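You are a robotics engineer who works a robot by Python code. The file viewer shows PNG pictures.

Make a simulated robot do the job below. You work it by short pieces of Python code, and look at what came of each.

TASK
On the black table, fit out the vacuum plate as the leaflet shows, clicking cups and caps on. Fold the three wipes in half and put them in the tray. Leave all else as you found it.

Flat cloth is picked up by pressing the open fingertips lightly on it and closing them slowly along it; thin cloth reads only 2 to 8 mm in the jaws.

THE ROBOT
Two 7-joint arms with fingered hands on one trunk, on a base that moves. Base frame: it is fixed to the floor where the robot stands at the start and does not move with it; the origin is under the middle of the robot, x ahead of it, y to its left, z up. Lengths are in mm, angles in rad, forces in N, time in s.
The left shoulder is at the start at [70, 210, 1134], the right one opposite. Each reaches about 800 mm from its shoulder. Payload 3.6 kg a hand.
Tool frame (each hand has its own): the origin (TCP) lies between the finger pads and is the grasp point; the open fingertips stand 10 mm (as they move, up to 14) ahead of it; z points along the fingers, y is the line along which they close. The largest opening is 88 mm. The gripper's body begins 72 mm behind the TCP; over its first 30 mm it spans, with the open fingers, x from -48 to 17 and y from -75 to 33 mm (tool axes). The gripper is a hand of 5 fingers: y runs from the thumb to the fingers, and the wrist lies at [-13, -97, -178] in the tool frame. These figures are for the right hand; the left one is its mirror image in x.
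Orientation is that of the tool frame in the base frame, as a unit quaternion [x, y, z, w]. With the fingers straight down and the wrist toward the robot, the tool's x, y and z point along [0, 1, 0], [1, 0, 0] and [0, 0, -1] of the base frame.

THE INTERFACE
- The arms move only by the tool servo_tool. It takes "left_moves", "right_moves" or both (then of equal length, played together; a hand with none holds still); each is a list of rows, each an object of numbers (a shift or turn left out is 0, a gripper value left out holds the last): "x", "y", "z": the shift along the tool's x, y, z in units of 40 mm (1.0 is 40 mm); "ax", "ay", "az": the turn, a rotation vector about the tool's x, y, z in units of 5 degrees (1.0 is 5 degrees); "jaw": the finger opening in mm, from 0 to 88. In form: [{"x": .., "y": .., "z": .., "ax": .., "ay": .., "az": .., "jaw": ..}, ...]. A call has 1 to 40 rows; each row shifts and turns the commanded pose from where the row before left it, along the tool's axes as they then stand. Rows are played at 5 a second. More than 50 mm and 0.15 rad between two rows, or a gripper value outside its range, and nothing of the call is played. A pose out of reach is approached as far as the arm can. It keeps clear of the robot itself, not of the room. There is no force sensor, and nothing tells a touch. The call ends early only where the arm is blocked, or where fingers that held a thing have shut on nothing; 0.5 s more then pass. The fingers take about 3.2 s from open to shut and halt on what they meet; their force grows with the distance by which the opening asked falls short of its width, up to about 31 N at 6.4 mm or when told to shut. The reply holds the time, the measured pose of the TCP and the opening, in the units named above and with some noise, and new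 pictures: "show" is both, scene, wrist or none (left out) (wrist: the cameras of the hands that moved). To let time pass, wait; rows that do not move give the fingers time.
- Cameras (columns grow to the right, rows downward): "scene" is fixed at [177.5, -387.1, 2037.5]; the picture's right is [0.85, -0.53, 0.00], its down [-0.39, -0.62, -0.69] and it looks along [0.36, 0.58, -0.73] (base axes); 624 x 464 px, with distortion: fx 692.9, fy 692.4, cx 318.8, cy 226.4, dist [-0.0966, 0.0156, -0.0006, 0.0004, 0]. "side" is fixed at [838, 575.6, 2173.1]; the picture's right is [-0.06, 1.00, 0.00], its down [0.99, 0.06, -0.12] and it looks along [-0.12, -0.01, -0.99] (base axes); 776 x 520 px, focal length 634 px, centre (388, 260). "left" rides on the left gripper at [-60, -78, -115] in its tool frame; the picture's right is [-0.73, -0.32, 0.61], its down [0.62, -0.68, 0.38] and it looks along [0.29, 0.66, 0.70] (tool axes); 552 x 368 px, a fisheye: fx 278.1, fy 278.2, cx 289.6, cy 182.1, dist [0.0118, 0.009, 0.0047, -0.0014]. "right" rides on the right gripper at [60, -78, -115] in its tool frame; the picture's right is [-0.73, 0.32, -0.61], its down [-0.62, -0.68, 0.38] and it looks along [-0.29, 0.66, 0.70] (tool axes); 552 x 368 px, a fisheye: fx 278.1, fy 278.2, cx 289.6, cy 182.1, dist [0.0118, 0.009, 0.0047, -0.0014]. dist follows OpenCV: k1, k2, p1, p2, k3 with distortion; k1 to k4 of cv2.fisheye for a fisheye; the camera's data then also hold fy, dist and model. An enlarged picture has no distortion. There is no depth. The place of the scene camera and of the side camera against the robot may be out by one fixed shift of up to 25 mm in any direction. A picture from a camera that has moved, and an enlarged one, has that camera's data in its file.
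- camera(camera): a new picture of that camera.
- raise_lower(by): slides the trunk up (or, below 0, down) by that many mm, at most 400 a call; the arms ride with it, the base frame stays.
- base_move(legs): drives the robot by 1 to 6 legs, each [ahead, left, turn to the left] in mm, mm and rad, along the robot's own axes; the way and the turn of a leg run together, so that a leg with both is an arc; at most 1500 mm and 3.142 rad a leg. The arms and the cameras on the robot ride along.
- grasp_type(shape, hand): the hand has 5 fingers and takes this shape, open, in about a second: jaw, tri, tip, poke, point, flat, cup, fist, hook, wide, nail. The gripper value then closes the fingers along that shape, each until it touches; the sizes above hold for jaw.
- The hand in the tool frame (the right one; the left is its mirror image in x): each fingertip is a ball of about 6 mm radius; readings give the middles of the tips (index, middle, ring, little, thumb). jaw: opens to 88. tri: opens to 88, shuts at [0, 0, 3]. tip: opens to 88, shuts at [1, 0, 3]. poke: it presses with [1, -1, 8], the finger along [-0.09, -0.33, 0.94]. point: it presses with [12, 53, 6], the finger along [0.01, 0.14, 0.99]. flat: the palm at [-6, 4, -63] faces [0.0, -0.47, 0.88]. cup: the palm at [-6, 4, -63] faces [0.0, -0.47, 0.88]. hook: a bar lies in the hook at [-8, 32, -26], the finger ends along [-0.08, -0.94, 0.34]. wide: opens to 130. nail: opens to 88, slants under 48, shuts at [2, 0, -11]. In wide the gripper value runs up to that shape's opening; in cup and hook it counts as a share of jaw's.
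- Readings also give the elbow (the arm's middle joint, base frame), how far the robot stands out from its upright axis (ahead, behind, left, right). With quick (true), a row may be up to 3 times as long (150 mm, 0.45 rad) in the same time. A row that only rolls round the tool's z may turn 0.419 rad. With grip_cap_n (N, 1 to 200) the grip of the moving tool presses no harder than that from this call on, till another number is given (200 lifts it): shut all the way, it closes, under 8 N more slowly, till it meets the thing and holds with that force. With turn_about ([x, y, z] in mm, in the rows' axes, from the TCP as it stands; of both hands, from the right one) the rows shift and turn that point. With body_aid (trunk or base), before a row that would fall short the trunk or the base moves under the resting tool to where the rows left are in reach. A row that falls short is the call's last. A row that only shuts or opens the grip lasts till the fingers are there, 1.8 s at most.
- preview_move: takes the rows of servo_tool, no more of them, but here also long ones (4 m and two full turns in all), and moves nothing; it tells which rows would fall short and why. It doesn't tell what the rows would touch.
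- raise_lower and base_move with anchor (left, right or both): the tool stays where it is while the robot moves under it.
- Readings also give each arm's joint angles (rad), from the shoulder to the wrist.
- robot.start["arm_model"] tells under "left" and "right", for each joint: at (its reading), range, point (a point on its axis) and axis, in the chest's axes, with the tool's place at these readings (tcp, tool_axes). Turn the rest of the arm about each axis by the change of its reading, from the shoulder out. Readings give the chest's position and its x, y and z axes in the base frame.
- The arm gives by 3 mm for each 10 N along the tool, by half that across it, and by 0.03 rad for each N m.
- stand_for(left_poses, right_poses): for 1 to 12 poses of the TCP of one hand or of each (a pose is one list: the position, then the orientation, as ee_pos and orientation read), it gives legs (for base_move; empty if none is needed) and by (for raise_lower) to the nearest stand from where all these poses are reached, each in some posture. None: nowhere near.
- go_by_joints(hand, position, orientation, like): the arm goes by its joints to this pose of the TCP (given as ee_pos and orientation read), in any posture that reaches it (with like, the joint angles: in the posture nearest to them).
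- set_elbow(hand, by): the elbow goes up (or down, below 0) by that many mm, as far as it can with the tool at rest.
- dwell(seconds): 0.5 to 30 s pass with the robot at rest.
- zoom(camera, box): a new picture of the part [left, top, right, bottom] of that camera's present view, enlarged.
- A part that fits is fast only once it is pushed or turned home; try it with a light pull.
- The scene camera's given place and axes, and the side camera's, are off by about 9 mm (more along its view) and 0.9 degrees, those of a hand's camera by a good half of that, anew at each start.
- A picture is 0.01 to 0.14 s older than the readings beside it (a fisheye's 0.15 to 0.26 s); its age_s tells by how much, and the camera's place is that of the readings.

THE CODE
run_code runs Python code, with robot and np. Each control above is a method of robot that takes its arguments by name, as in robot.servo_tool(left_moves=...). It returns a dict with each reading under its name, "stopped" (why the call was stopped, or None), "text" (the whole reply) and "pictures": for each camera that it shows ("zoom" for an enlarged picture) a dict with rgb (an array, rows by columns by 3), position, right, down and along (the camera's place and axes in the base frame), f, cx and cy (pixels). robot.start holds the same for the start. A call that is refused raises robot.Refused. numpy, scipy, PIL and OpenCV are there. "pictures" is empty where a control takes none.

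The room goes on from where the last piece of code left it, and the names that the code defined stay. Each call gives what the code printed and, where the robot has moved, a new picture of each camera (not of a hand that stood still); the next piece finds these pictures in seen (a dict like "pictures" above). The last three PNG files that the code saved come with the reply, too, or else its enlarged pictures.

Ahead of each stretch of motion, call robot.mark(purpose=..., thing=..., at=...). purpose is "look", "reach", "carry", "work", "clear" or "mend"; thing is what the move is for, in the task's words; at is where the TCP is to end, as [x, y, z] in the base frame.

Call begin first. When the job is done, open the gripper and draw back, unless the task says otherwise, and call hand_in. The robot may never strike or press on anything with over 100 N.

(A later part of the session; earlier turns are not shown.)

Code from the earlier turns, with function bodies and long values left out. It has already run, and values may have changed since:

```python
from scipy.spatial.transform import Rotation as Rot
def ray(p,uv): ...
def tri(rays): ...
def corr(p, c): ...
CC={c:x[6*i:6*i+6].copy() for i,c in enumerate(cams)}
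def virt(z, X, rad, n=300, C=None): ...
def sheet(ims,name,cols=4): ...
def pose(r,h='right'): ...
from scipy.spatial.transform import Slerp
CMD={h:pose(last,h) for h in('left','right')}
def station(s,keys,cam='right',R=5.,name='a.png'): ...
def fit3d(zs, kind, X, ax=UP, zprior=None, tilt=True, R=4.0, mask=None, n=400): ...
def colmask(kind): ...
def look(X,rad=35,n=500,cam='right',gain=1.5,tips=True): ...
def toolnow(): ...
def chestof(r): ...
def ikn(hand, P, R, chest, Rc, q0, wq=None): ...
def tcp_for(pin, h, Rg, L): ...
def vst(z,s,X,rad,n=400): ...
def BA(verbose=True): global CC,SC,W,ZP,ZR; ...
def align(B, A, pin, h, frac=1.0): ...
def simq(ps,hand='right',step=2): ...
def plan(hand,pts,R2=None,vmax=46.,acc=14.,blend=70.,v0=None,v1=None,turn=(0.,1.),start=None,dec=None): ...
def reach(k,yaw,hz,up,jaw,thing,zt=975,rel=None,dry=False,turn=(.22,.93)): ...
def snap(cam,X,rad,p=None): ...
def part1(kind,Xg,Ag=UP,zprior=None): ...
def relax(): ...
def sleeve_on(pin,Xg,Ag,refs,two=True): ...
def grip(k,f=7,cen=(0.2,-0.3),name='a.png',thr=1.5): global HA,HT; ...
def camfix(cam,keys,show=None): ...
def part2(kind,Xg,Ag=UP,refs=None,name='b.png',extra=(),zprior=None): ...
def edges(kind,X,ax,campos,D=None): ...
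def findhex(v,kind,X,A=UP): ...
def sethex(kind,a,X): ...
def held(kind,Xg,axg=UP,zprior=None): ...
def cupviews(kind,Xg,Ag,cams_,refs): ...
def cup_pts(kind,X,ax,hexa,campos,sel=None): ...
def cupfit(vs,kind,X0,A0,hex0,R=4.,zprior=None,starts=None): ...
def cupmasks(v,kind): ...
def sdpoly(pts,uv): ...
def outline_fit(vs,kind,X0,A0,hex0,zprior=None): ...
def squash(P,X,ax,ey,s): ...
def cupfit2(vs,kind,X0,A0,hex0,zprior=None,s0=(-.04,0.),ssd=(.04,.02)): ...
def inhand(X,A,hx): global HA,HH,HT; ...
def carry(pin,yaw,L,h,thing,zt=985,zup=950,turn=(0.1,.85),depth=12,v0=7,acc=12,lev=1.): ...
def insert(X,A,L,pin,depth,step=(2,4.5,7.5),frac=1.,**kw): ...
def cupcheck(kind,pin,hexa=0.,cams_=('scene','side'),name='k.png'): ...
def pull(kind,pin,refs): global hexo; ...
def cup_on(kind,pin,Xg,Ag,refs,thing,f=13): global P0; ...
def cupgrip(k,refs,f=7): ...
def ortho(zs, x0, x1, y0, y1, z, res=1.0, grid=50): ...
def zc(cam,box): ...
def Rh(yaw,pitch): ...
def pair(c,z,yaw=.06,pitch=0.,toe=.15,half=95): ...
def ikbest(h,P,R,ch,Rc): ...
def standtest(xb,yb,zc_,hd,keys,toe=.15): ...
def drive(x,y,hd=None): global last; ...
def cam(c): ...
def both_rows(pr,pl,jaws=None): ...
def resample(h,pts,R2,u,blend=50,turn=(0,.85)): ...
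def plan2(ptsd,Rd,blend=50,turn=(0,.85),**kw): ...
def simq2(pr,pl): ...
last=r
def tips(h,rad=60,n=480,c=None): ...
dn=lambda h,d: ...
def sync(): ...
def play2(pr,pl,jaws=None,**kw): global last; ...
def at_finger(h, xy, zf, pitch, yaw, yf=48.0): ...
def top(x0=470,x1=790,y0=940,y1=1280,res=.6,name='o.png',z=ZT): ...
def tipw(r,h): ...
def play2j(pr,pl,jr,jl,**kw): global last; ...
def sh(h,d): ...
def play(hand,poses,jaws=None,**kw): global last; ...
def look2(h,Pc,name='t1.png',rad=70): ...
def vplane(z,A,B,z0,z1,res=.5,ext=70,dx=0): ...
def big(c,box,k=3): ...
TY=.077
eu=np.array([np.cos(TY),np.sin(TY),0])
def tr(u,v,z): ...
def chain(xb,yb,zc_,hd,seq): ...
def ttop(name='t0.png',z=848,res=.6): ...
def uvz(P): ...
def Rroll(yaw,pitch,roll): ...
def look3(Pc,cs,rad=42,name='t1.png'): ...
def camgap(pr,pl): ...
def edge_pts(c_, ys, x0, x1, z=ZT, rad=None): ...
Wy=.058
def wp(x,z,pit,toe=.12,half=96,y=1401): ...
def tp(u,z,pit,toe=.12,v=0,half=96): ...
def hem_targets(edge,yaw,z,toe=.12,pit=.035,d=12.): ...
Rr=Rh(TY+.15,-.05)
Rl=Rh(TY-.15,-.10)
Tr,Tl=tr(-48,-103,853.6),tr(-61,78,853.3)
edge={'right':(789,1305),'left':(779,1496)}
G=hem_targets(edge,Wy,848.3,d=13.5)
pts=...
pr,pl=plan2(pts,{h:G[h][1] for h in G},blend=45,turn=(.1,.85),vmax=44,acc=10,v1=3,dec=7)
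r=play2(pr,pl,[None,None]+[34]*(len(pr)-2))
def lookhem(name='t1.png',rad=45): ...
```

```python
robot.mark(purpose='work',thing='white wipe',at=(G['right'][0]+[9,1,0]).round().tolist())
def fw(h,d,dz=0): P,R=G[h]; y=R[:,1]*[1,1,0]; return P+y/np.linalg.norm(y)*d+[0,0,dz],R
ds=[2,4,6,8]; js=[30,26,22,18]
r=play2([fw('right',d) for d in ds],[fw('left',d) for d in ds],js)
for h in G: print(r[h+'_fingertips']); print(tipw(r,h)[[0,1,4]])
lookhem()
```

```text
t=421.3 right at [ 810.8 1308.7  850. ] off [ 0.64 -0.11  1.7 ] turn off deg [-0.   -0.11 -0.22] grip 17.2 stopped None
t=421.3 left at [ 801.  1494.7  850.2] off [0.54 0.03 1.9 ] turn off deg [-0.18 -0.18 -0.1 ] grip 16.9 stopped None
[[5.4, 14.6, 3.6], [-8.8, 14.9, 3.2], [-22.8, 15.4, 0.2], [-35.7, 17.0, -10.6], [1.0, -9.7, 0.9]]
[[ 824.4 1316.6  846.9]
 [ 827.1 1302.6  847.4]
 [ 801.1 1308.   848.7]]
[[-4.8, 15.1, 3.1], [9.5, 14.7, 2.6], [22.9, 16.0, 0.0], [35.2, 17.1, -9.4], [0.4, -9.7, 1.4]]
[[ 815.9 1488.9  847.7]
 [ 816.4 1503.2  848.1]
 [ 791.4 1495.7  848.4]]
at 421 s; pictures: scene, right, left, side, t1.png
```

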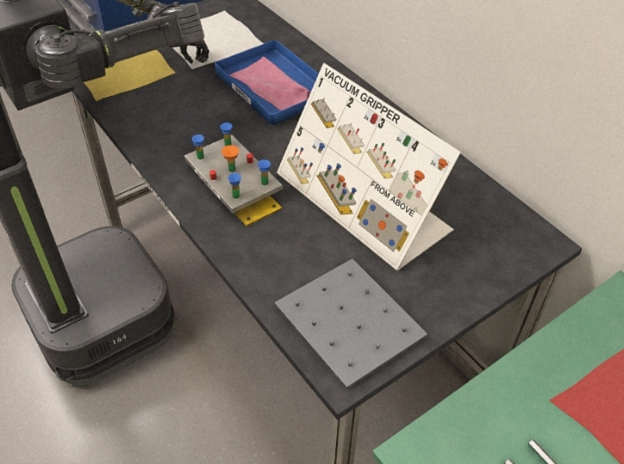

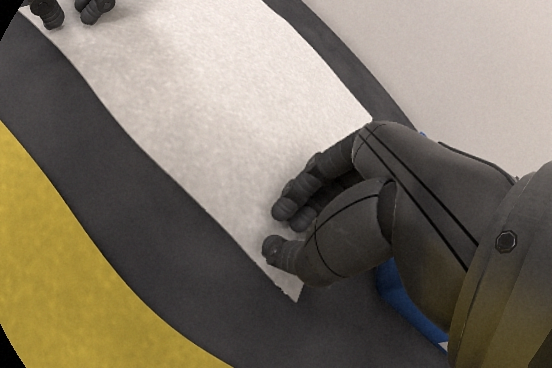

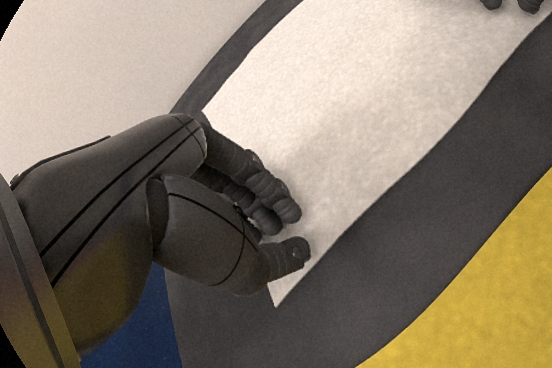

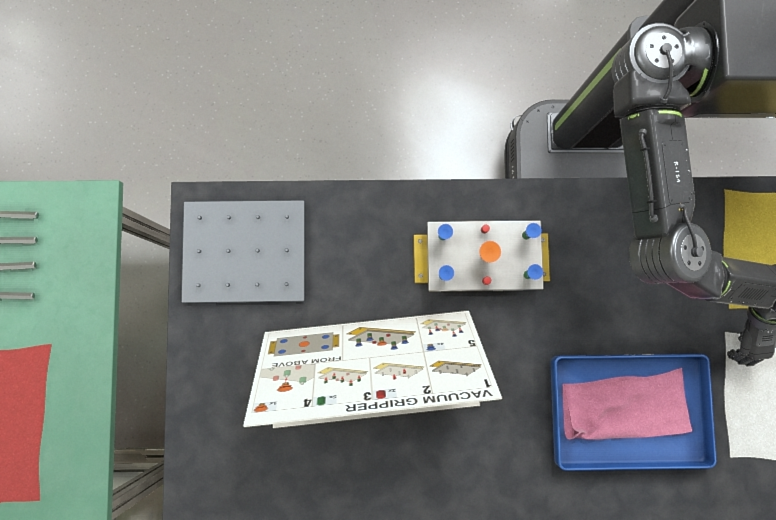

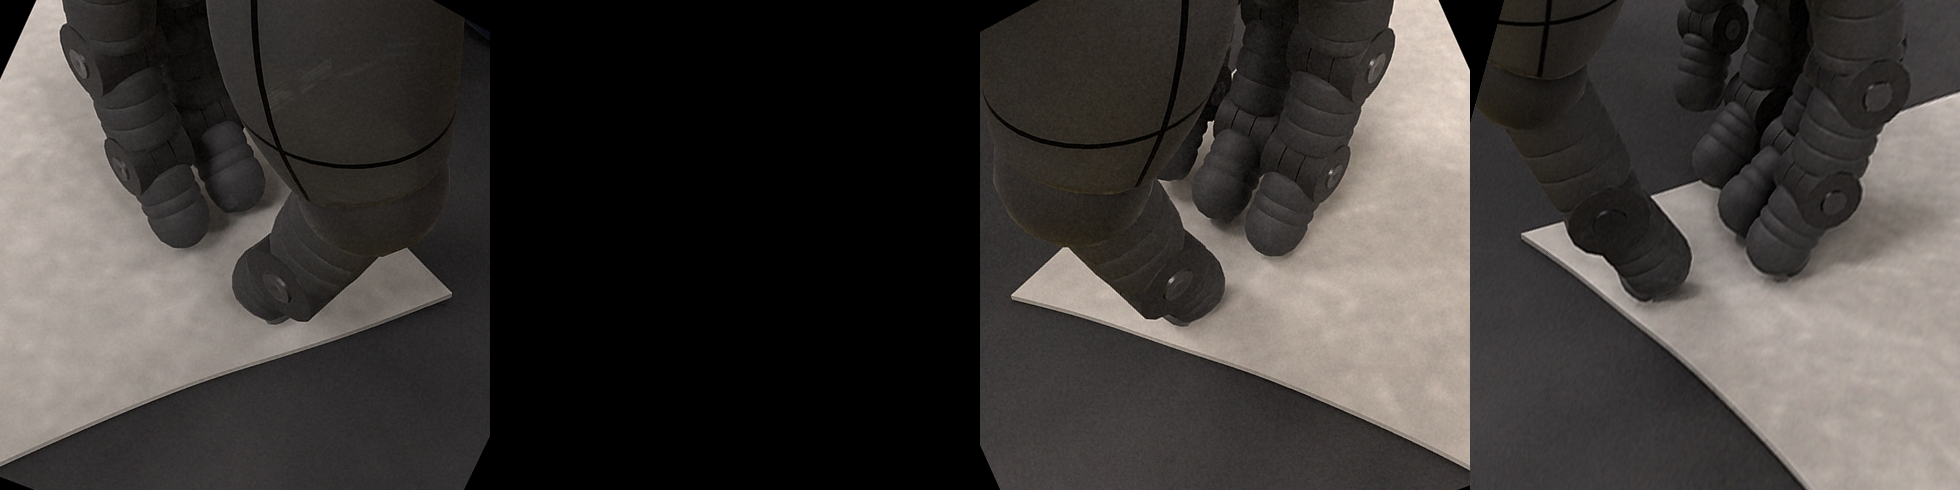

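```python
def thumb_targets(edge,yaw,z,back=7.,toe=.12,pit=.055): return hem_targets(edge,yaw,z,toe,pit,d=50-back)
G=thumb_targets(edge,Wy,848.6)
robot.mark(purpose='mend',thing='white wipe',at=G['right'][0].round().tolist())
n=13; a=np.linspace(0,1,n+1)[1:]
hz=np.interp(a,[0,.1,.25,.7,.85,.93,1],[0,5,10,10,5,2,0]); w=np.interp(a,[0,.12,.85,1],[0,0,1,1])
ps={}
for h in G:
    P0,R0=CMD[h]; sl=Slerp([0,1],Rot.from_matrix([R0,G[h][1]]))
    ps[h]=[(P0+(G[h][0]-P0)*b+[0,0,z],sl(b).as_matrix()) for b,z in zip(w,hz)]
r=play2(ps['right'],ps['left'],[None]+[88]*(n-1))
for h in G: print(r[h+'_fingertips']); print(tipw(r,h)[[0,1,4]])
def lookat(Pr,Pl,name='t1.png',rad=45):
    ims=[]
    for h,o,Pc in(('right','left',Pr),('left','right',Pl)):
        Pc=np.array(Pc,float)
        for c_ in(h,o):
            z=snap(c_,Pc,rad*1.15)
            if z is None: z=snap('scene',Pc,rad*1.15)
            ims.append(virt(z,Pc,rad,490)['rgb'])
    sheet(ims,name,4)
lookat([795,1305,850],[785,1496,850])
```

```text
t=424.3 right at [ 832.1 1312.6  850.8] off [ 0.78 -0.01  2.2 ] turn off deg [ 0.04  0.06 -0.13] grip 82.7 stopped None
t=424.3 left at [ 821.8 1493.   849.4] off [-0.12 -0.34  0.8 ] turn off deg [ 0.18 -0.02 -0.09] grip 82.7 stopped None
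[[4.9, 47.6, 2.7], [-10.3, 50.2, 3.2], [-22.7, 50.8, -0.1], [-35.7, 48.2, -16.0], [0.2, -50.6, 0.7]]
[[ 878.2 1325.8  850.7]
 [ 883.4 1311.3  850.3]
 [ 782.4 1304.   847.4]]
[[-5.3, 48.7, 3.1], [9.0, 49.7, 3.6], [23.2, 50.0, -0.2], [36.3, 48.9, -16.1], [0.1, -50.8, 1.3]]
[[ 870.2 1484.6  849. ]
 [ 872.1 1498.8  848.6]
 [ 771.3 1496.3  845.3]]
at 424 s; pictures: scene, right, left, side, t1.png
```

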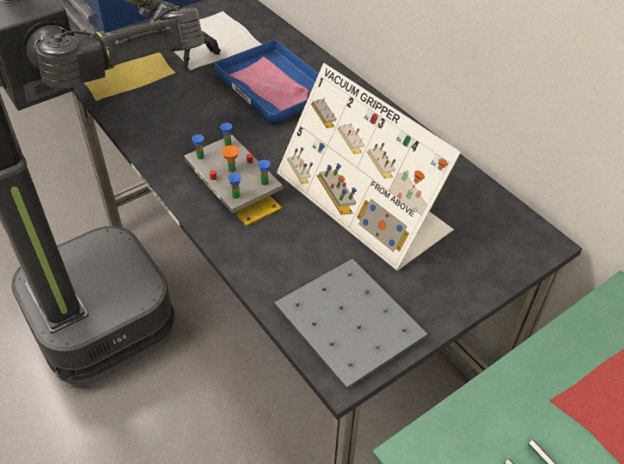

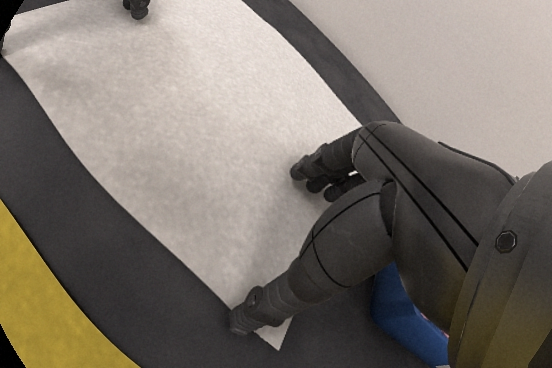

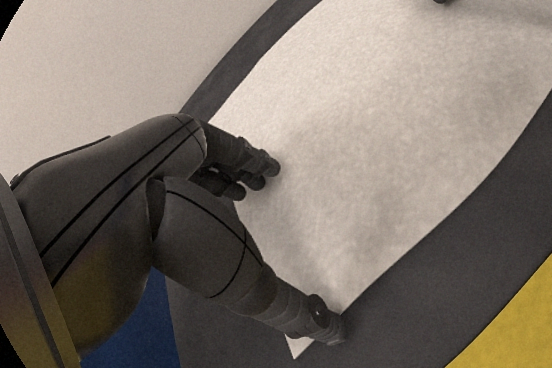

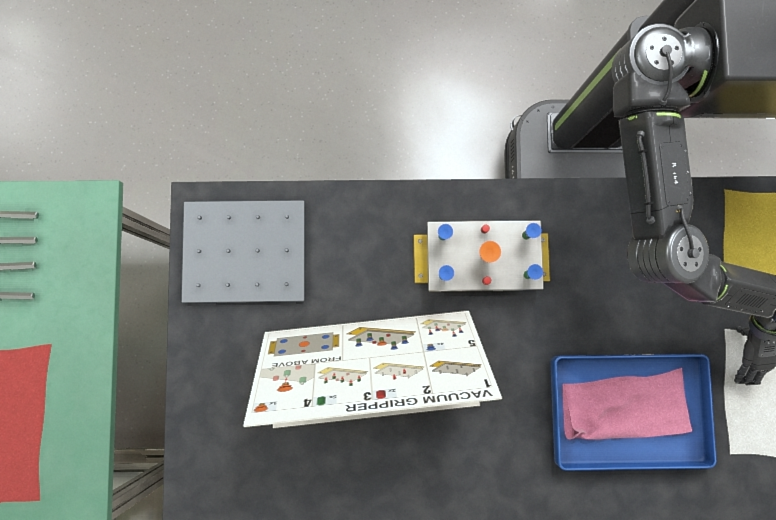

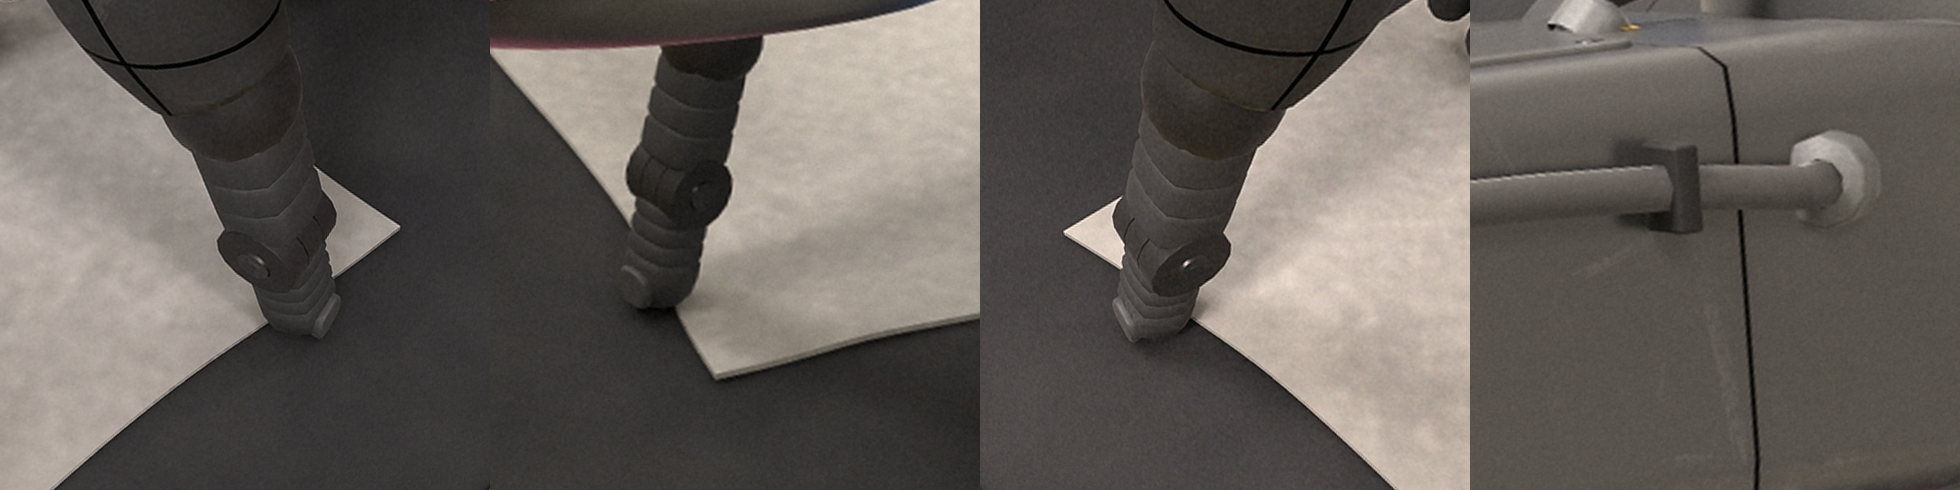

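```python
robot.mark(purpose='work',thing='white wipe',at=(G['right'][0]+[22,1,0]).round().tolist())
ew=np.array([np.cos(Wy),np.sin(Wy),0]); a=[.08,.25,.45,.65,.85,1]
r=play2([(G['right'][0]+ew*22*b,G['right'][1]) for b in a],[(G['left'][0]+ew*26*b+[0,0,-1.2],G['left'][1]) for b in a])
for h in G: print(r[h+'_fingertips']); print(tipw(r,h)[[0,1,4]])
lookat([820,1305,850],[812,1496,850])
top(740,1060,1250,1560,.5,'t0.png')
```

```text
t=426.0 right at [ 852.4 1313.7  850.5] off [-0.88 -0.19  1.9 ] turn off deg [-0.03 -0.02 -0.22] grip 81.6 stopped None
t=426.0 left at [ 846.3 1494.9  848.8] off [-1.57  0.06  1.4 ] turn off deg [ 0.19  0.31 -0.09] grip 86.9 stopped None
[[4.9, 47.6, 2.7], [-10.3, 50.2, 3.2], [-22.7, 50.8, -0.1], [-35.7, 48.2, -16.0], [0.2, -50.6, 0.7]]
[[ 898.5 1326.8  850.4]
 [ 903.7 1312.3  850.1]
 [ 802.6 1305.1  847. ]]
[[-5.3, 48.7, 3.1], [9.0, 49.7, 3.6], [23.2, 50.0, -0.2], [36.3, 48.9, -16.1], [0.3, -52.1, 0.5]]
[[ 894.7 1486.5  848.1]
 [ 896.6 1500.7  847.7]
 [ 794.4 1498.5  845.7]]
at 428 s; pictures: scene, right, left, side, t1.png, t0.png
```

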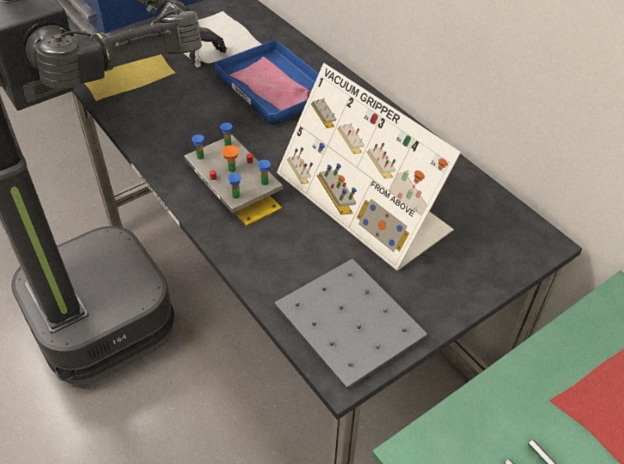

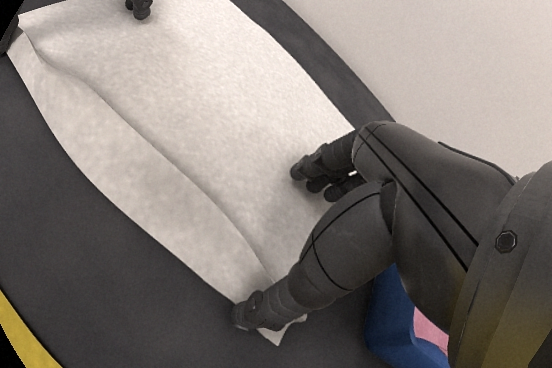

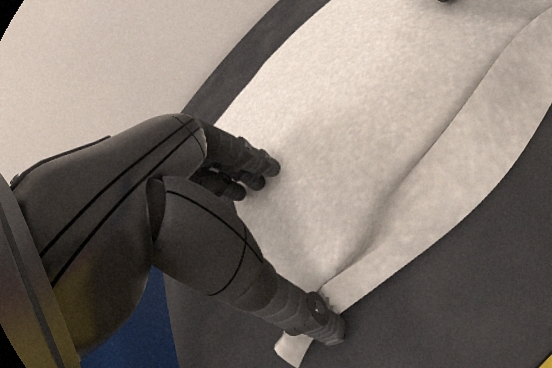

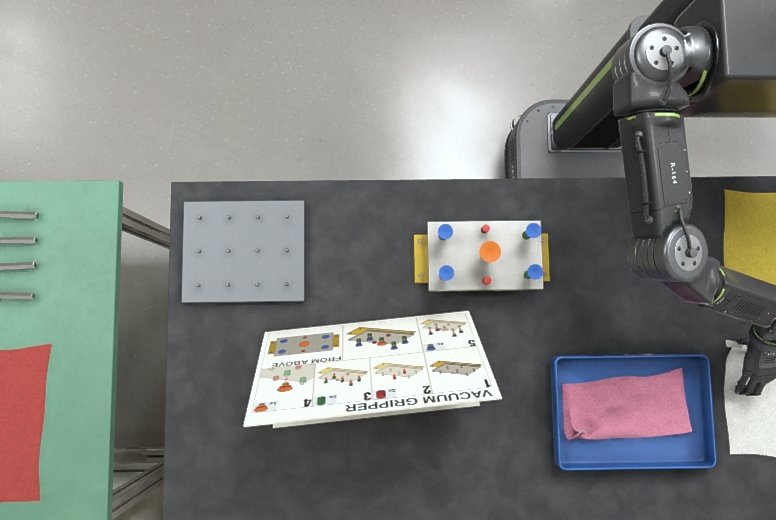

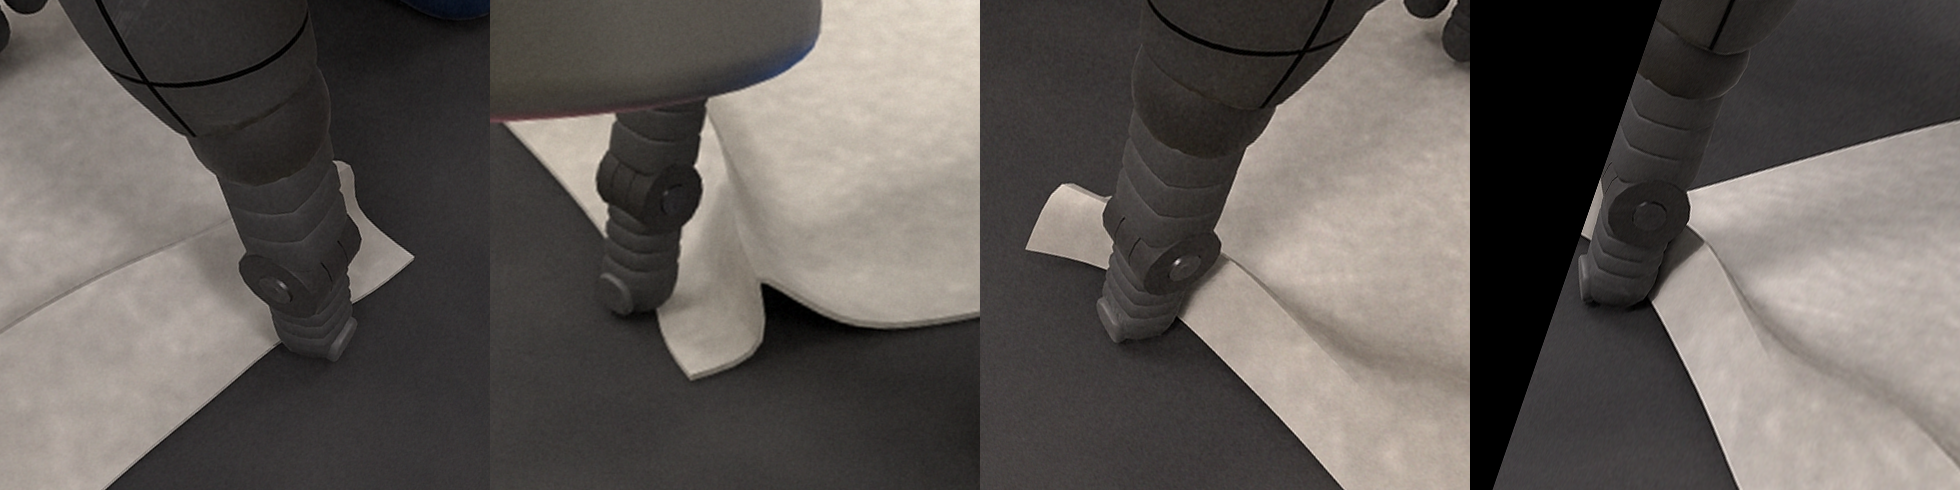

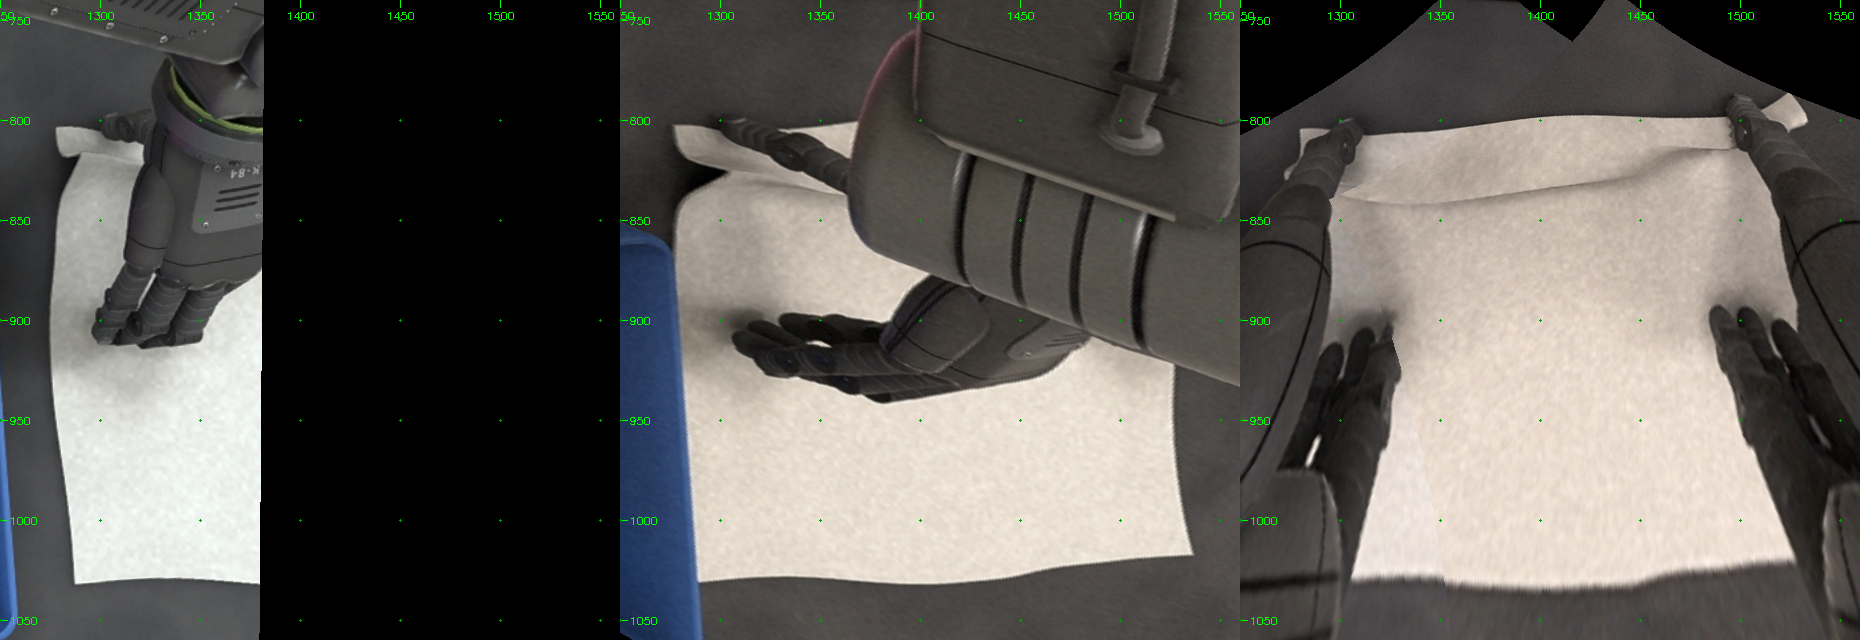

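```python
def close_on(crest,z0,zend=851.2,o0=88,yaw=None,toe=.12):
    js=list(range(o0-5,12,-5)); ps={}
    for h,s in(('right',1),('left',-1)):
        a=yaw+s*toe; e_=np.array([np.cos(a),np.sin(a)]); P0=CMD[h][0]; C=np.array(crest[h],float); D=(P0[:2]-C)@e_; lat=(P0[:2]-C)-D*e_; out=[]
        for i,j in enumerate([o0]+js+[8,4,0,0,0]):
            d=max(D-(o0-j)/2,0); f=j/o0
            out.append((np.r_[C+d*e_+lat*f,np.interp(j,[0,40,o0],[zend,zend+.2,z0[h]])],Rh(a,.02+.035*f)))
        ps[h]=out
    return ps,[None]+js+[0]*5
robot.mark(purpose='work',thing='white wipe',at=[819,1308,851])
ps,js=close_on({'right':(819,1307.5),'left':(808.5,1497.5)},{'right':850.9,'left':849.4},yaw=Wy)
print(js,[p.round(1) for p,_ in ps['left']][::4])
k=len(js)-6
r=play2(ps['right'][:k],ps['left'][:k],js[:k],grip_cap_n=15)
for h in G: print(r[h+'_fingertips']); print(tipw(r,h)[[0,1,4]])
lookat([819,1305,850],[809,1496,850],rad=38)
```

```text
[None, 83, 78, 73, 68, 63, 58, 53, 48, 43, 38, 33, 28, 23, 18, 13, 0, 0, 0, 0, 0] [array([ 847.9, 1494.8,  849.4]), array([ 837.9, 1495.5,  850.2]), array([ 827.9, 1496.2,  851.1]), array([ 817.9, 1496.8,  851.3]), array([ 808.5, 1497.5,  851.2]), array([ 808.5, 1497.5,  851.2])]
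t=432.1 right at [ 819.6 1307.7  851.6] off [0.61 0.16 0.31] turn off deg [ 0.16 -0.62 -0.22] grip 18.7 stopped None
t=432.1 left at [ 813.6 1497.1  851. ] off [ 0.65 -0.08 -0.29] turn off deg [-0.36 -0.14  0.06] grip 16.7 stopped None
[[4.4, 8.5, 0.9], [-7.9, 12.9, 2.4], [-22.9, 10.5, 0.3], [-35.9, 13.8, -9.9], [1.2, -4.1, -0.5]]
[[ 827.2 1313.5  851. ]
 [ 833.8 1302.2  849.7]
 [ 815.3 1308.2  851.9]]
[[-4.3, 10.4, 1.8], [8.7, 14.0, 0.8], [23.9, 11.6, 0.1], [35.7, 12.7, -10.1], [-0.9, -1.9, -0.3]]
[[ 823.8 1492.2  849.5]
 [ 828.1 1504.9  850.6]
 [ 811.6 1496.3  851.2]]
at 433 s; pictures: scene, right, left, side, t1.png
```

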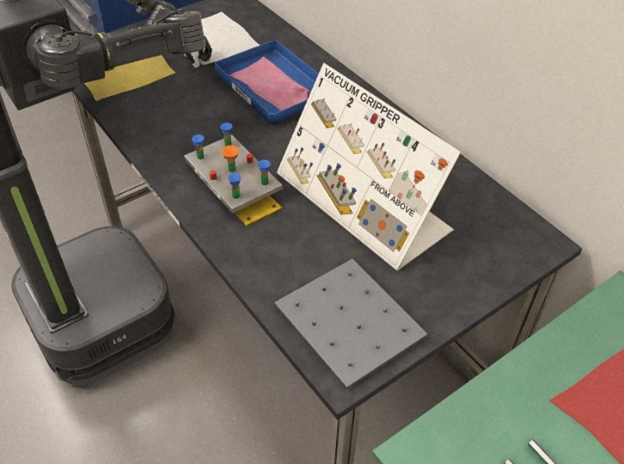

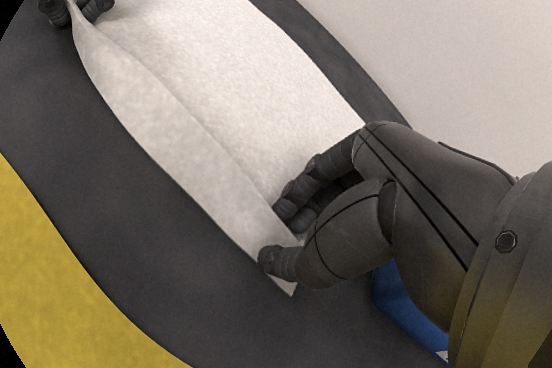

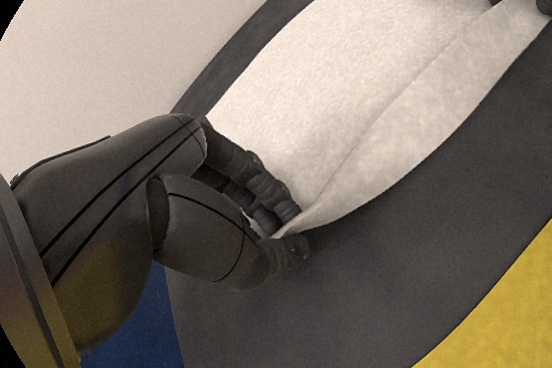

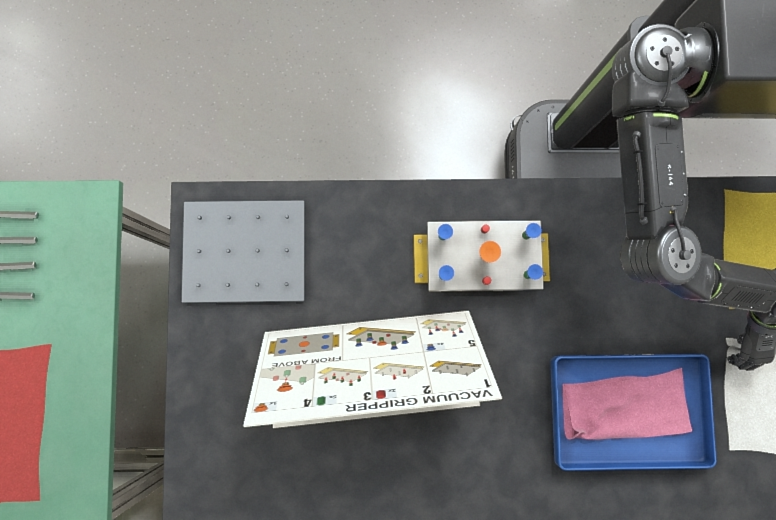

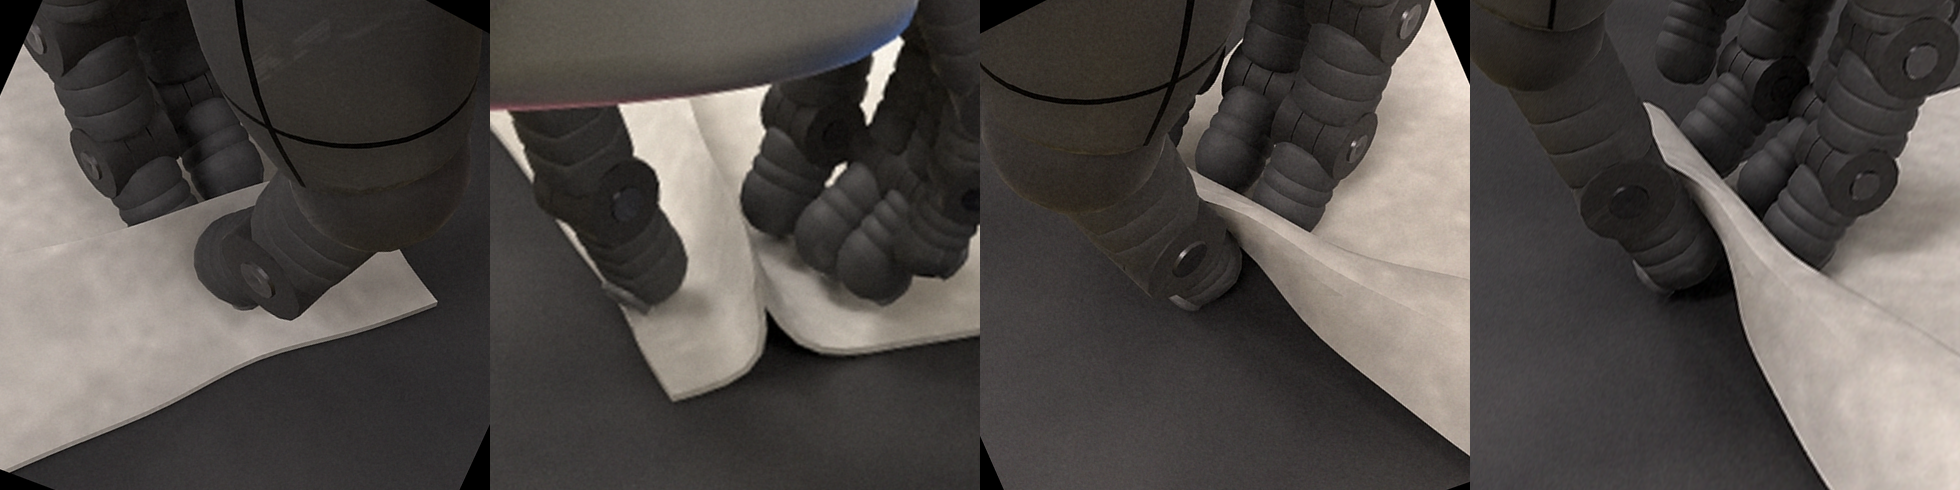

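```python
r=play2([CMD['right']]*4,[CMD['left']]*4,[0]*4)
robot.mark(purpose='carry',thing='white wipe',at=tp(-72,1120,.2)['right'][0].round().tolist())
b=dict(CMD); zs=[3,9,18,28]
r=play2([(b['right'][0]+[.2*z,0,z],b['right'][1]) for z in zs],[(b['left'][0]+[.2*z,0,z],b['left'][1]) for z in zs])
lookat(pose(r,'right')[0],pose(r,'left')[0],rad=45)
```

```text
t=435.1 right at [ 819.5 1308.1  852.2] off [0.51 0.56 0.91] turn off deg [ 0.25 -0.7  -0.22] grip 0.0 stopped None
t=435.1 left at [ 813.3 1497.1  851. ] off [ 0.35 -0.08 -0.29] turn off deg [-0.36 -0.14 -0.1 ] grip 5.3 stopped None
t=436.7 right at [ 825.2 1308.2  879.8] off [0.61 0.66 0.51] turn off deg [ 0.16 -0.62 -0.22] grip 0.0 stopped None
t=436.7 left at [ 818.9 1497.1  878.4] off [ 0.35 -0.08 -0.89] turn off deg [-0.36 -0.14 -0.1 ] grip 4.6 stopped None
at 438 s; pictures: scene, right, left, side, t1.png
```

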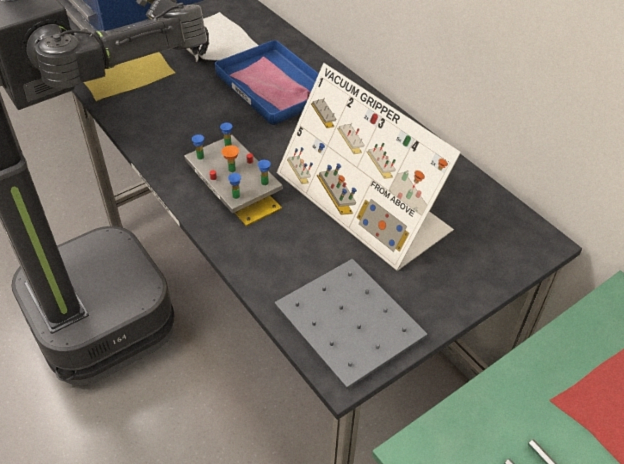

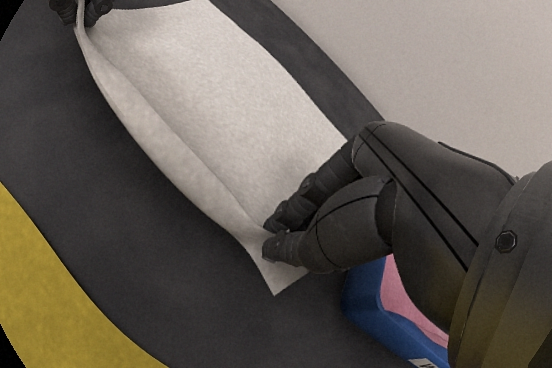

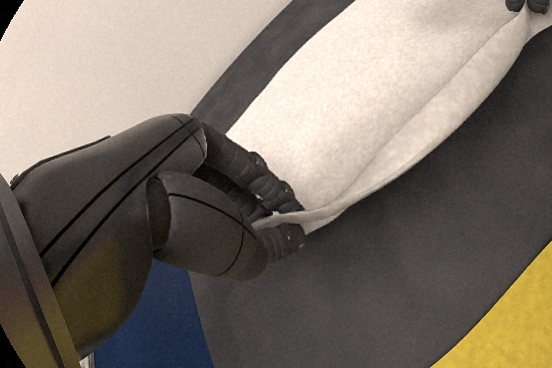

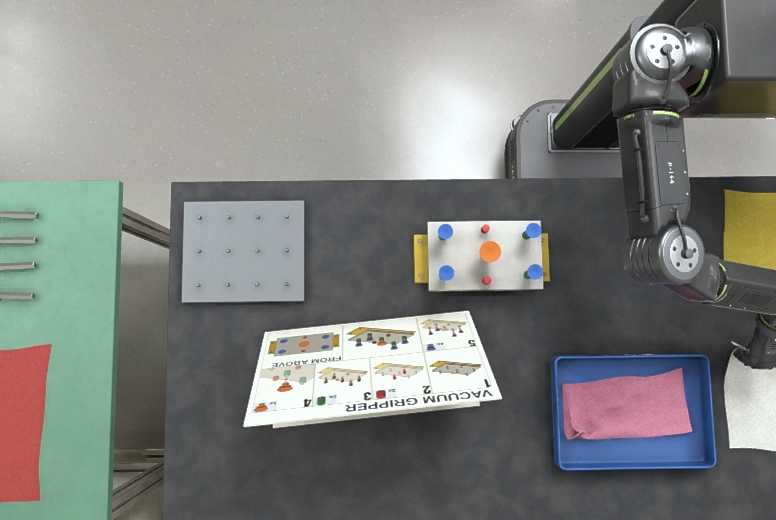

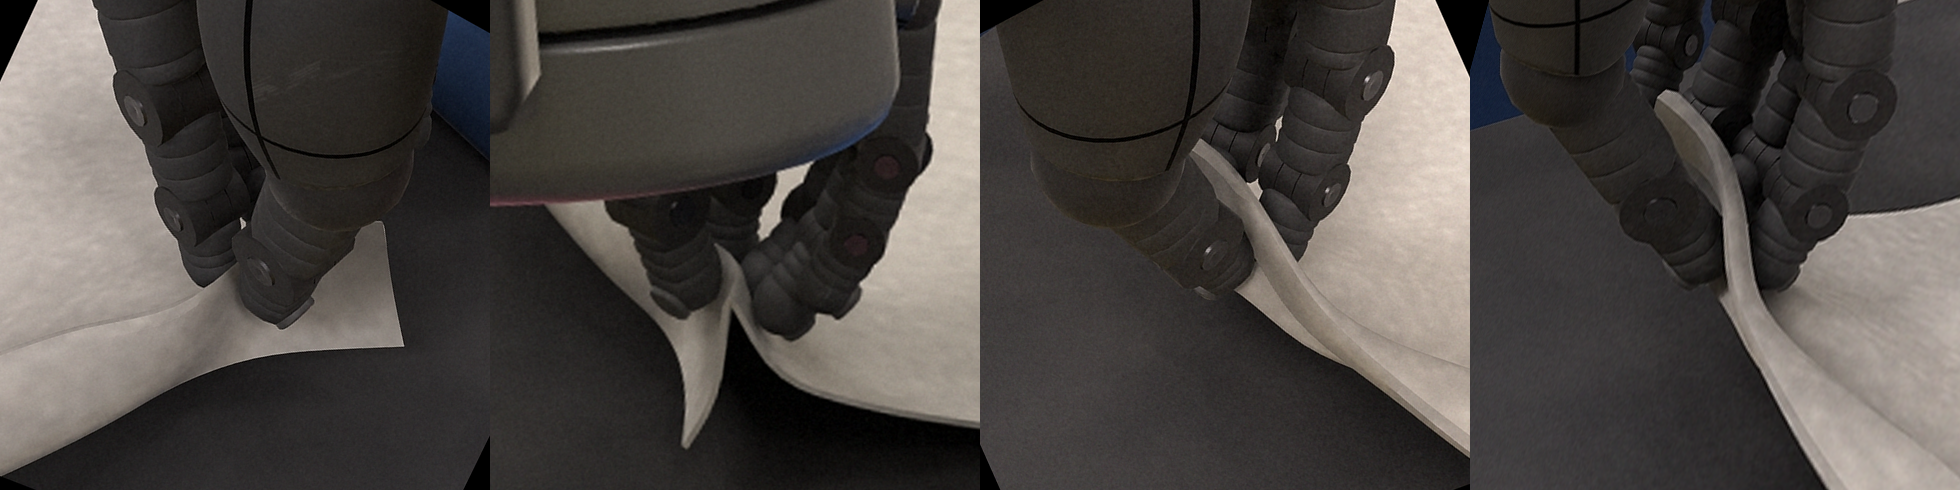

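```python
def tp2(u,z,pit,toe=.12,v=0,half=94,dz=12,du=0):
    p=pair(tr(u,v,0),z,yaw=TY,pitch=pit,toe=toe,half=half); p['left']=(p['left'][0]+[0,0,dz]+du*eu,p['left'][1]); return p
print(np.linalg.norm(CMD['left'][0]-CMD['right'][0]))
E=tp2(-62,1118,.2)
pts={'right':[np.array([878,1311,985.]),np.array([890,1308,1122.]),E['right'][0]],'left':[np.array([868,1499,992.]),np.array([879,1495.5,1134.]),E['left'][0]]}
robot.mark(purpose='carry',thing='white wipe',at=E['right'][0].round().tolist())
pr,pl=plan2(pts,{h:E[h][1] for h in E},blend=36,turn=(0.,.6),vmax=28,acc=5,v1=2,dec=4)
print(len(pr),[float(round(np.linalg.norm(a[0]-b[0]),1)) for a,b in zip(pr,pl)]); print([p.round() for p,_ in pr][8:17]); simq2(pr,pl)
r=play2(pr,pl)
look3(tr(-62,0,990),('scene','side'),rad=190)
```

```text
189.73249120381885
27 [189.7, 189.5, 189.4, 189.1, 188.9, 188.6, 188.4, 188.3, 188.3, 188.2, 189.4, 192.9, 193.1, 192.6, 192.2, 191.7, 191.3, 190.8, 190.4, 189.9, 189.5, 189.2, 188.9, 188.7, 188.5, 188.4, 188.4]
[array([ 883., 1310., 1047.]), array([ 886., 1309., 1074.]), array([ 888., 1306., 1101.]), array([ 890., 1289., 1119.]), array([ 891., 1263., 1121.]), array([ 892., 1236., 1121.]), array([ 893., 1209., 1121.]), array([ 894., 1182., 1120.]), array([ 894., 1155., 1120.])]
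every row is in reach
worst miss 0.0 least margin 0.34 least wrist bend 0.86 end [ 2.19  0.96 -2.09  1.84 -1.87  0.86 -2.23]
worst miss 0.0 least margin 0.34 least wrist bend 0.77 end [ 2.13  0.19 -1.96  1.57  1.27 -1.06  1.44]
t=445.2 right at [ 898.1  979.1 1117.7] off [-1.31 -0.41 -0.3 ] turn off deg [ 0.14 -0.35 -0.18] grip 0.0 stopped None
t=445.2 left at [ 884.8 1166.  1129.6] off [-0.15 -0.95 -0.4 ] turn off deg [ 0.17 -0.15 -0.04] grip 4.6 stopped None
at 446 s; pictures: scene, right, left, side, t1.png
```

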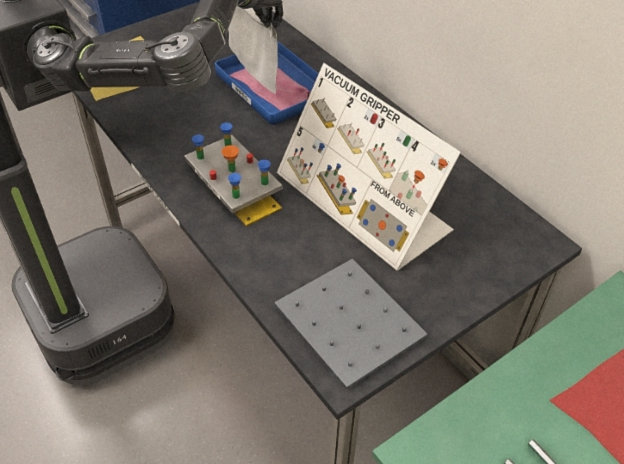

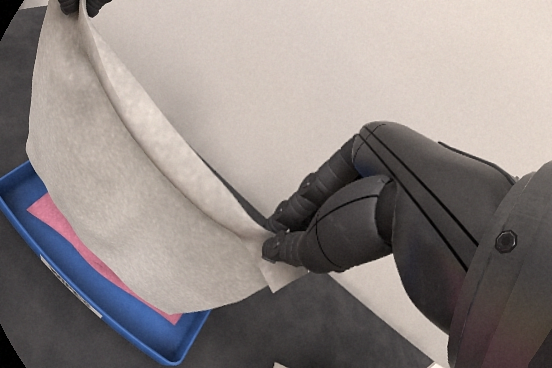

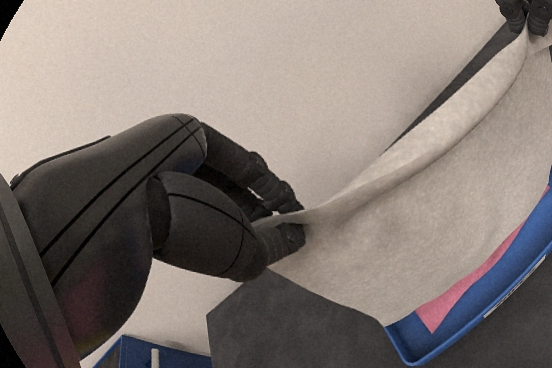

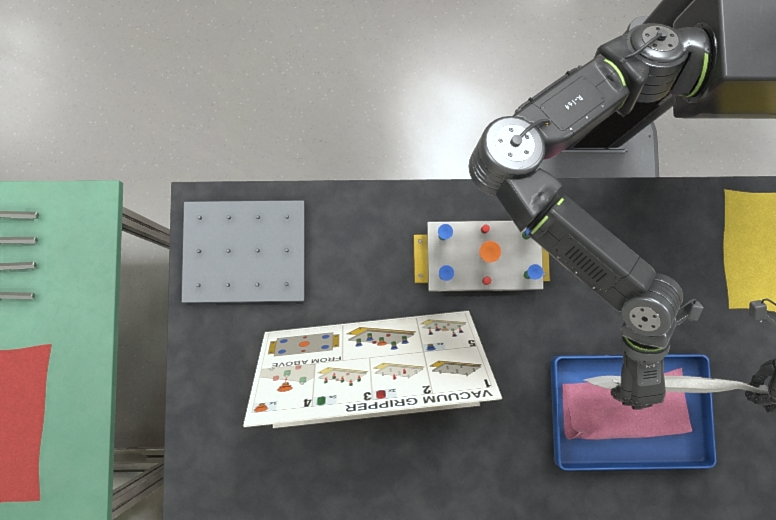

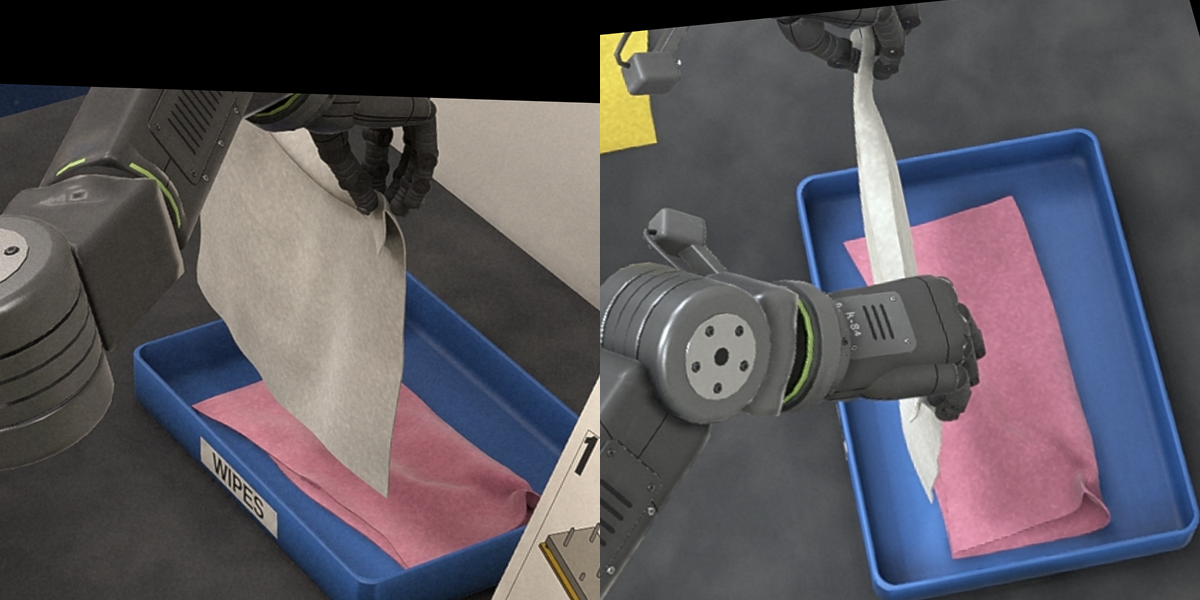

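```python
cl,cr=cam('left'),cam('right'); pl_,pr_=corr(cl,CC['left']),corr(cr,CC['right']); sd=corr(cam('side'),CC['side']); sc=corr(cam('scene'),CC['scene'])
X,er=tri([ray(pr_,(170,314)),ray(sd,(584.5,380)),ray(sc,(275,94.5))]); print('bottom right',uvz(X).round(),np.round(er,1))
X,er=tri([ray(pl_,(386,326)),ray(sc,(229,45)),ray(pr_,(28,158))]); print('bottom left',uvz(X).round(),np.round(er,1))
print(uvz(pose(last,'right')[0]),uvz(pose(last,'left')[0]))
```

```text
bottom right [ -63. -106.  903.] [1.8 1.9 1.5]
bottom left [-62. 131. 933.] [2.9 1.9 4.5]
[ -63.34  -94.31 1117.7 ] [ -62.23   93.06 1129.6 ]
at 449 s; pictures: none, as the robot has not moved
```

```python
Pc=tr(-62,128,925); vs=[]
for c_ in('left','right','scene'):
    z=snap(c_,Pc,60); vs.append(virt(z,Pc,50,600))
print(vs[0].keys())
sheet([v['rgb'] for v in vs],'t1.png')
```

```text
dict_keys(['position', 'right', 'down', 'along', 'f', 'cx', 'cy', 'rgb'])
at 449 s; pictures: t1.png
```

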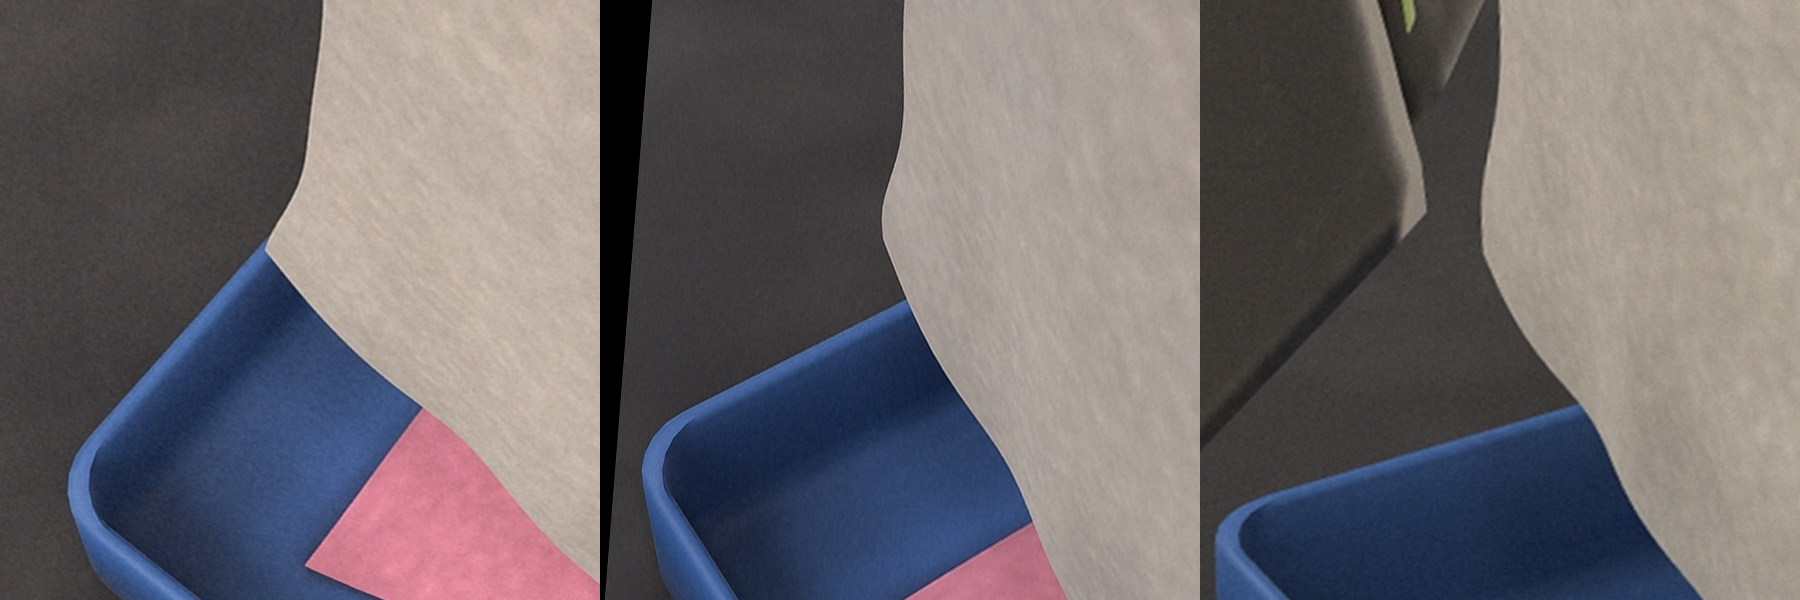

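```python
X,er=tri([ray(vs[0],(265,249)),ray(vs[1],(284,238)),ray(vs[2],(284,255))]); print(uvz(X).round(),np.round(er,1))
look3(pose(last,'left')[0]+[0,0,-15],('left','right','side'),rad=45)
```

```text
[-59. 138. 928.] [0.4 0.7 0.4]
at 449 s; pictures: t1.png
```

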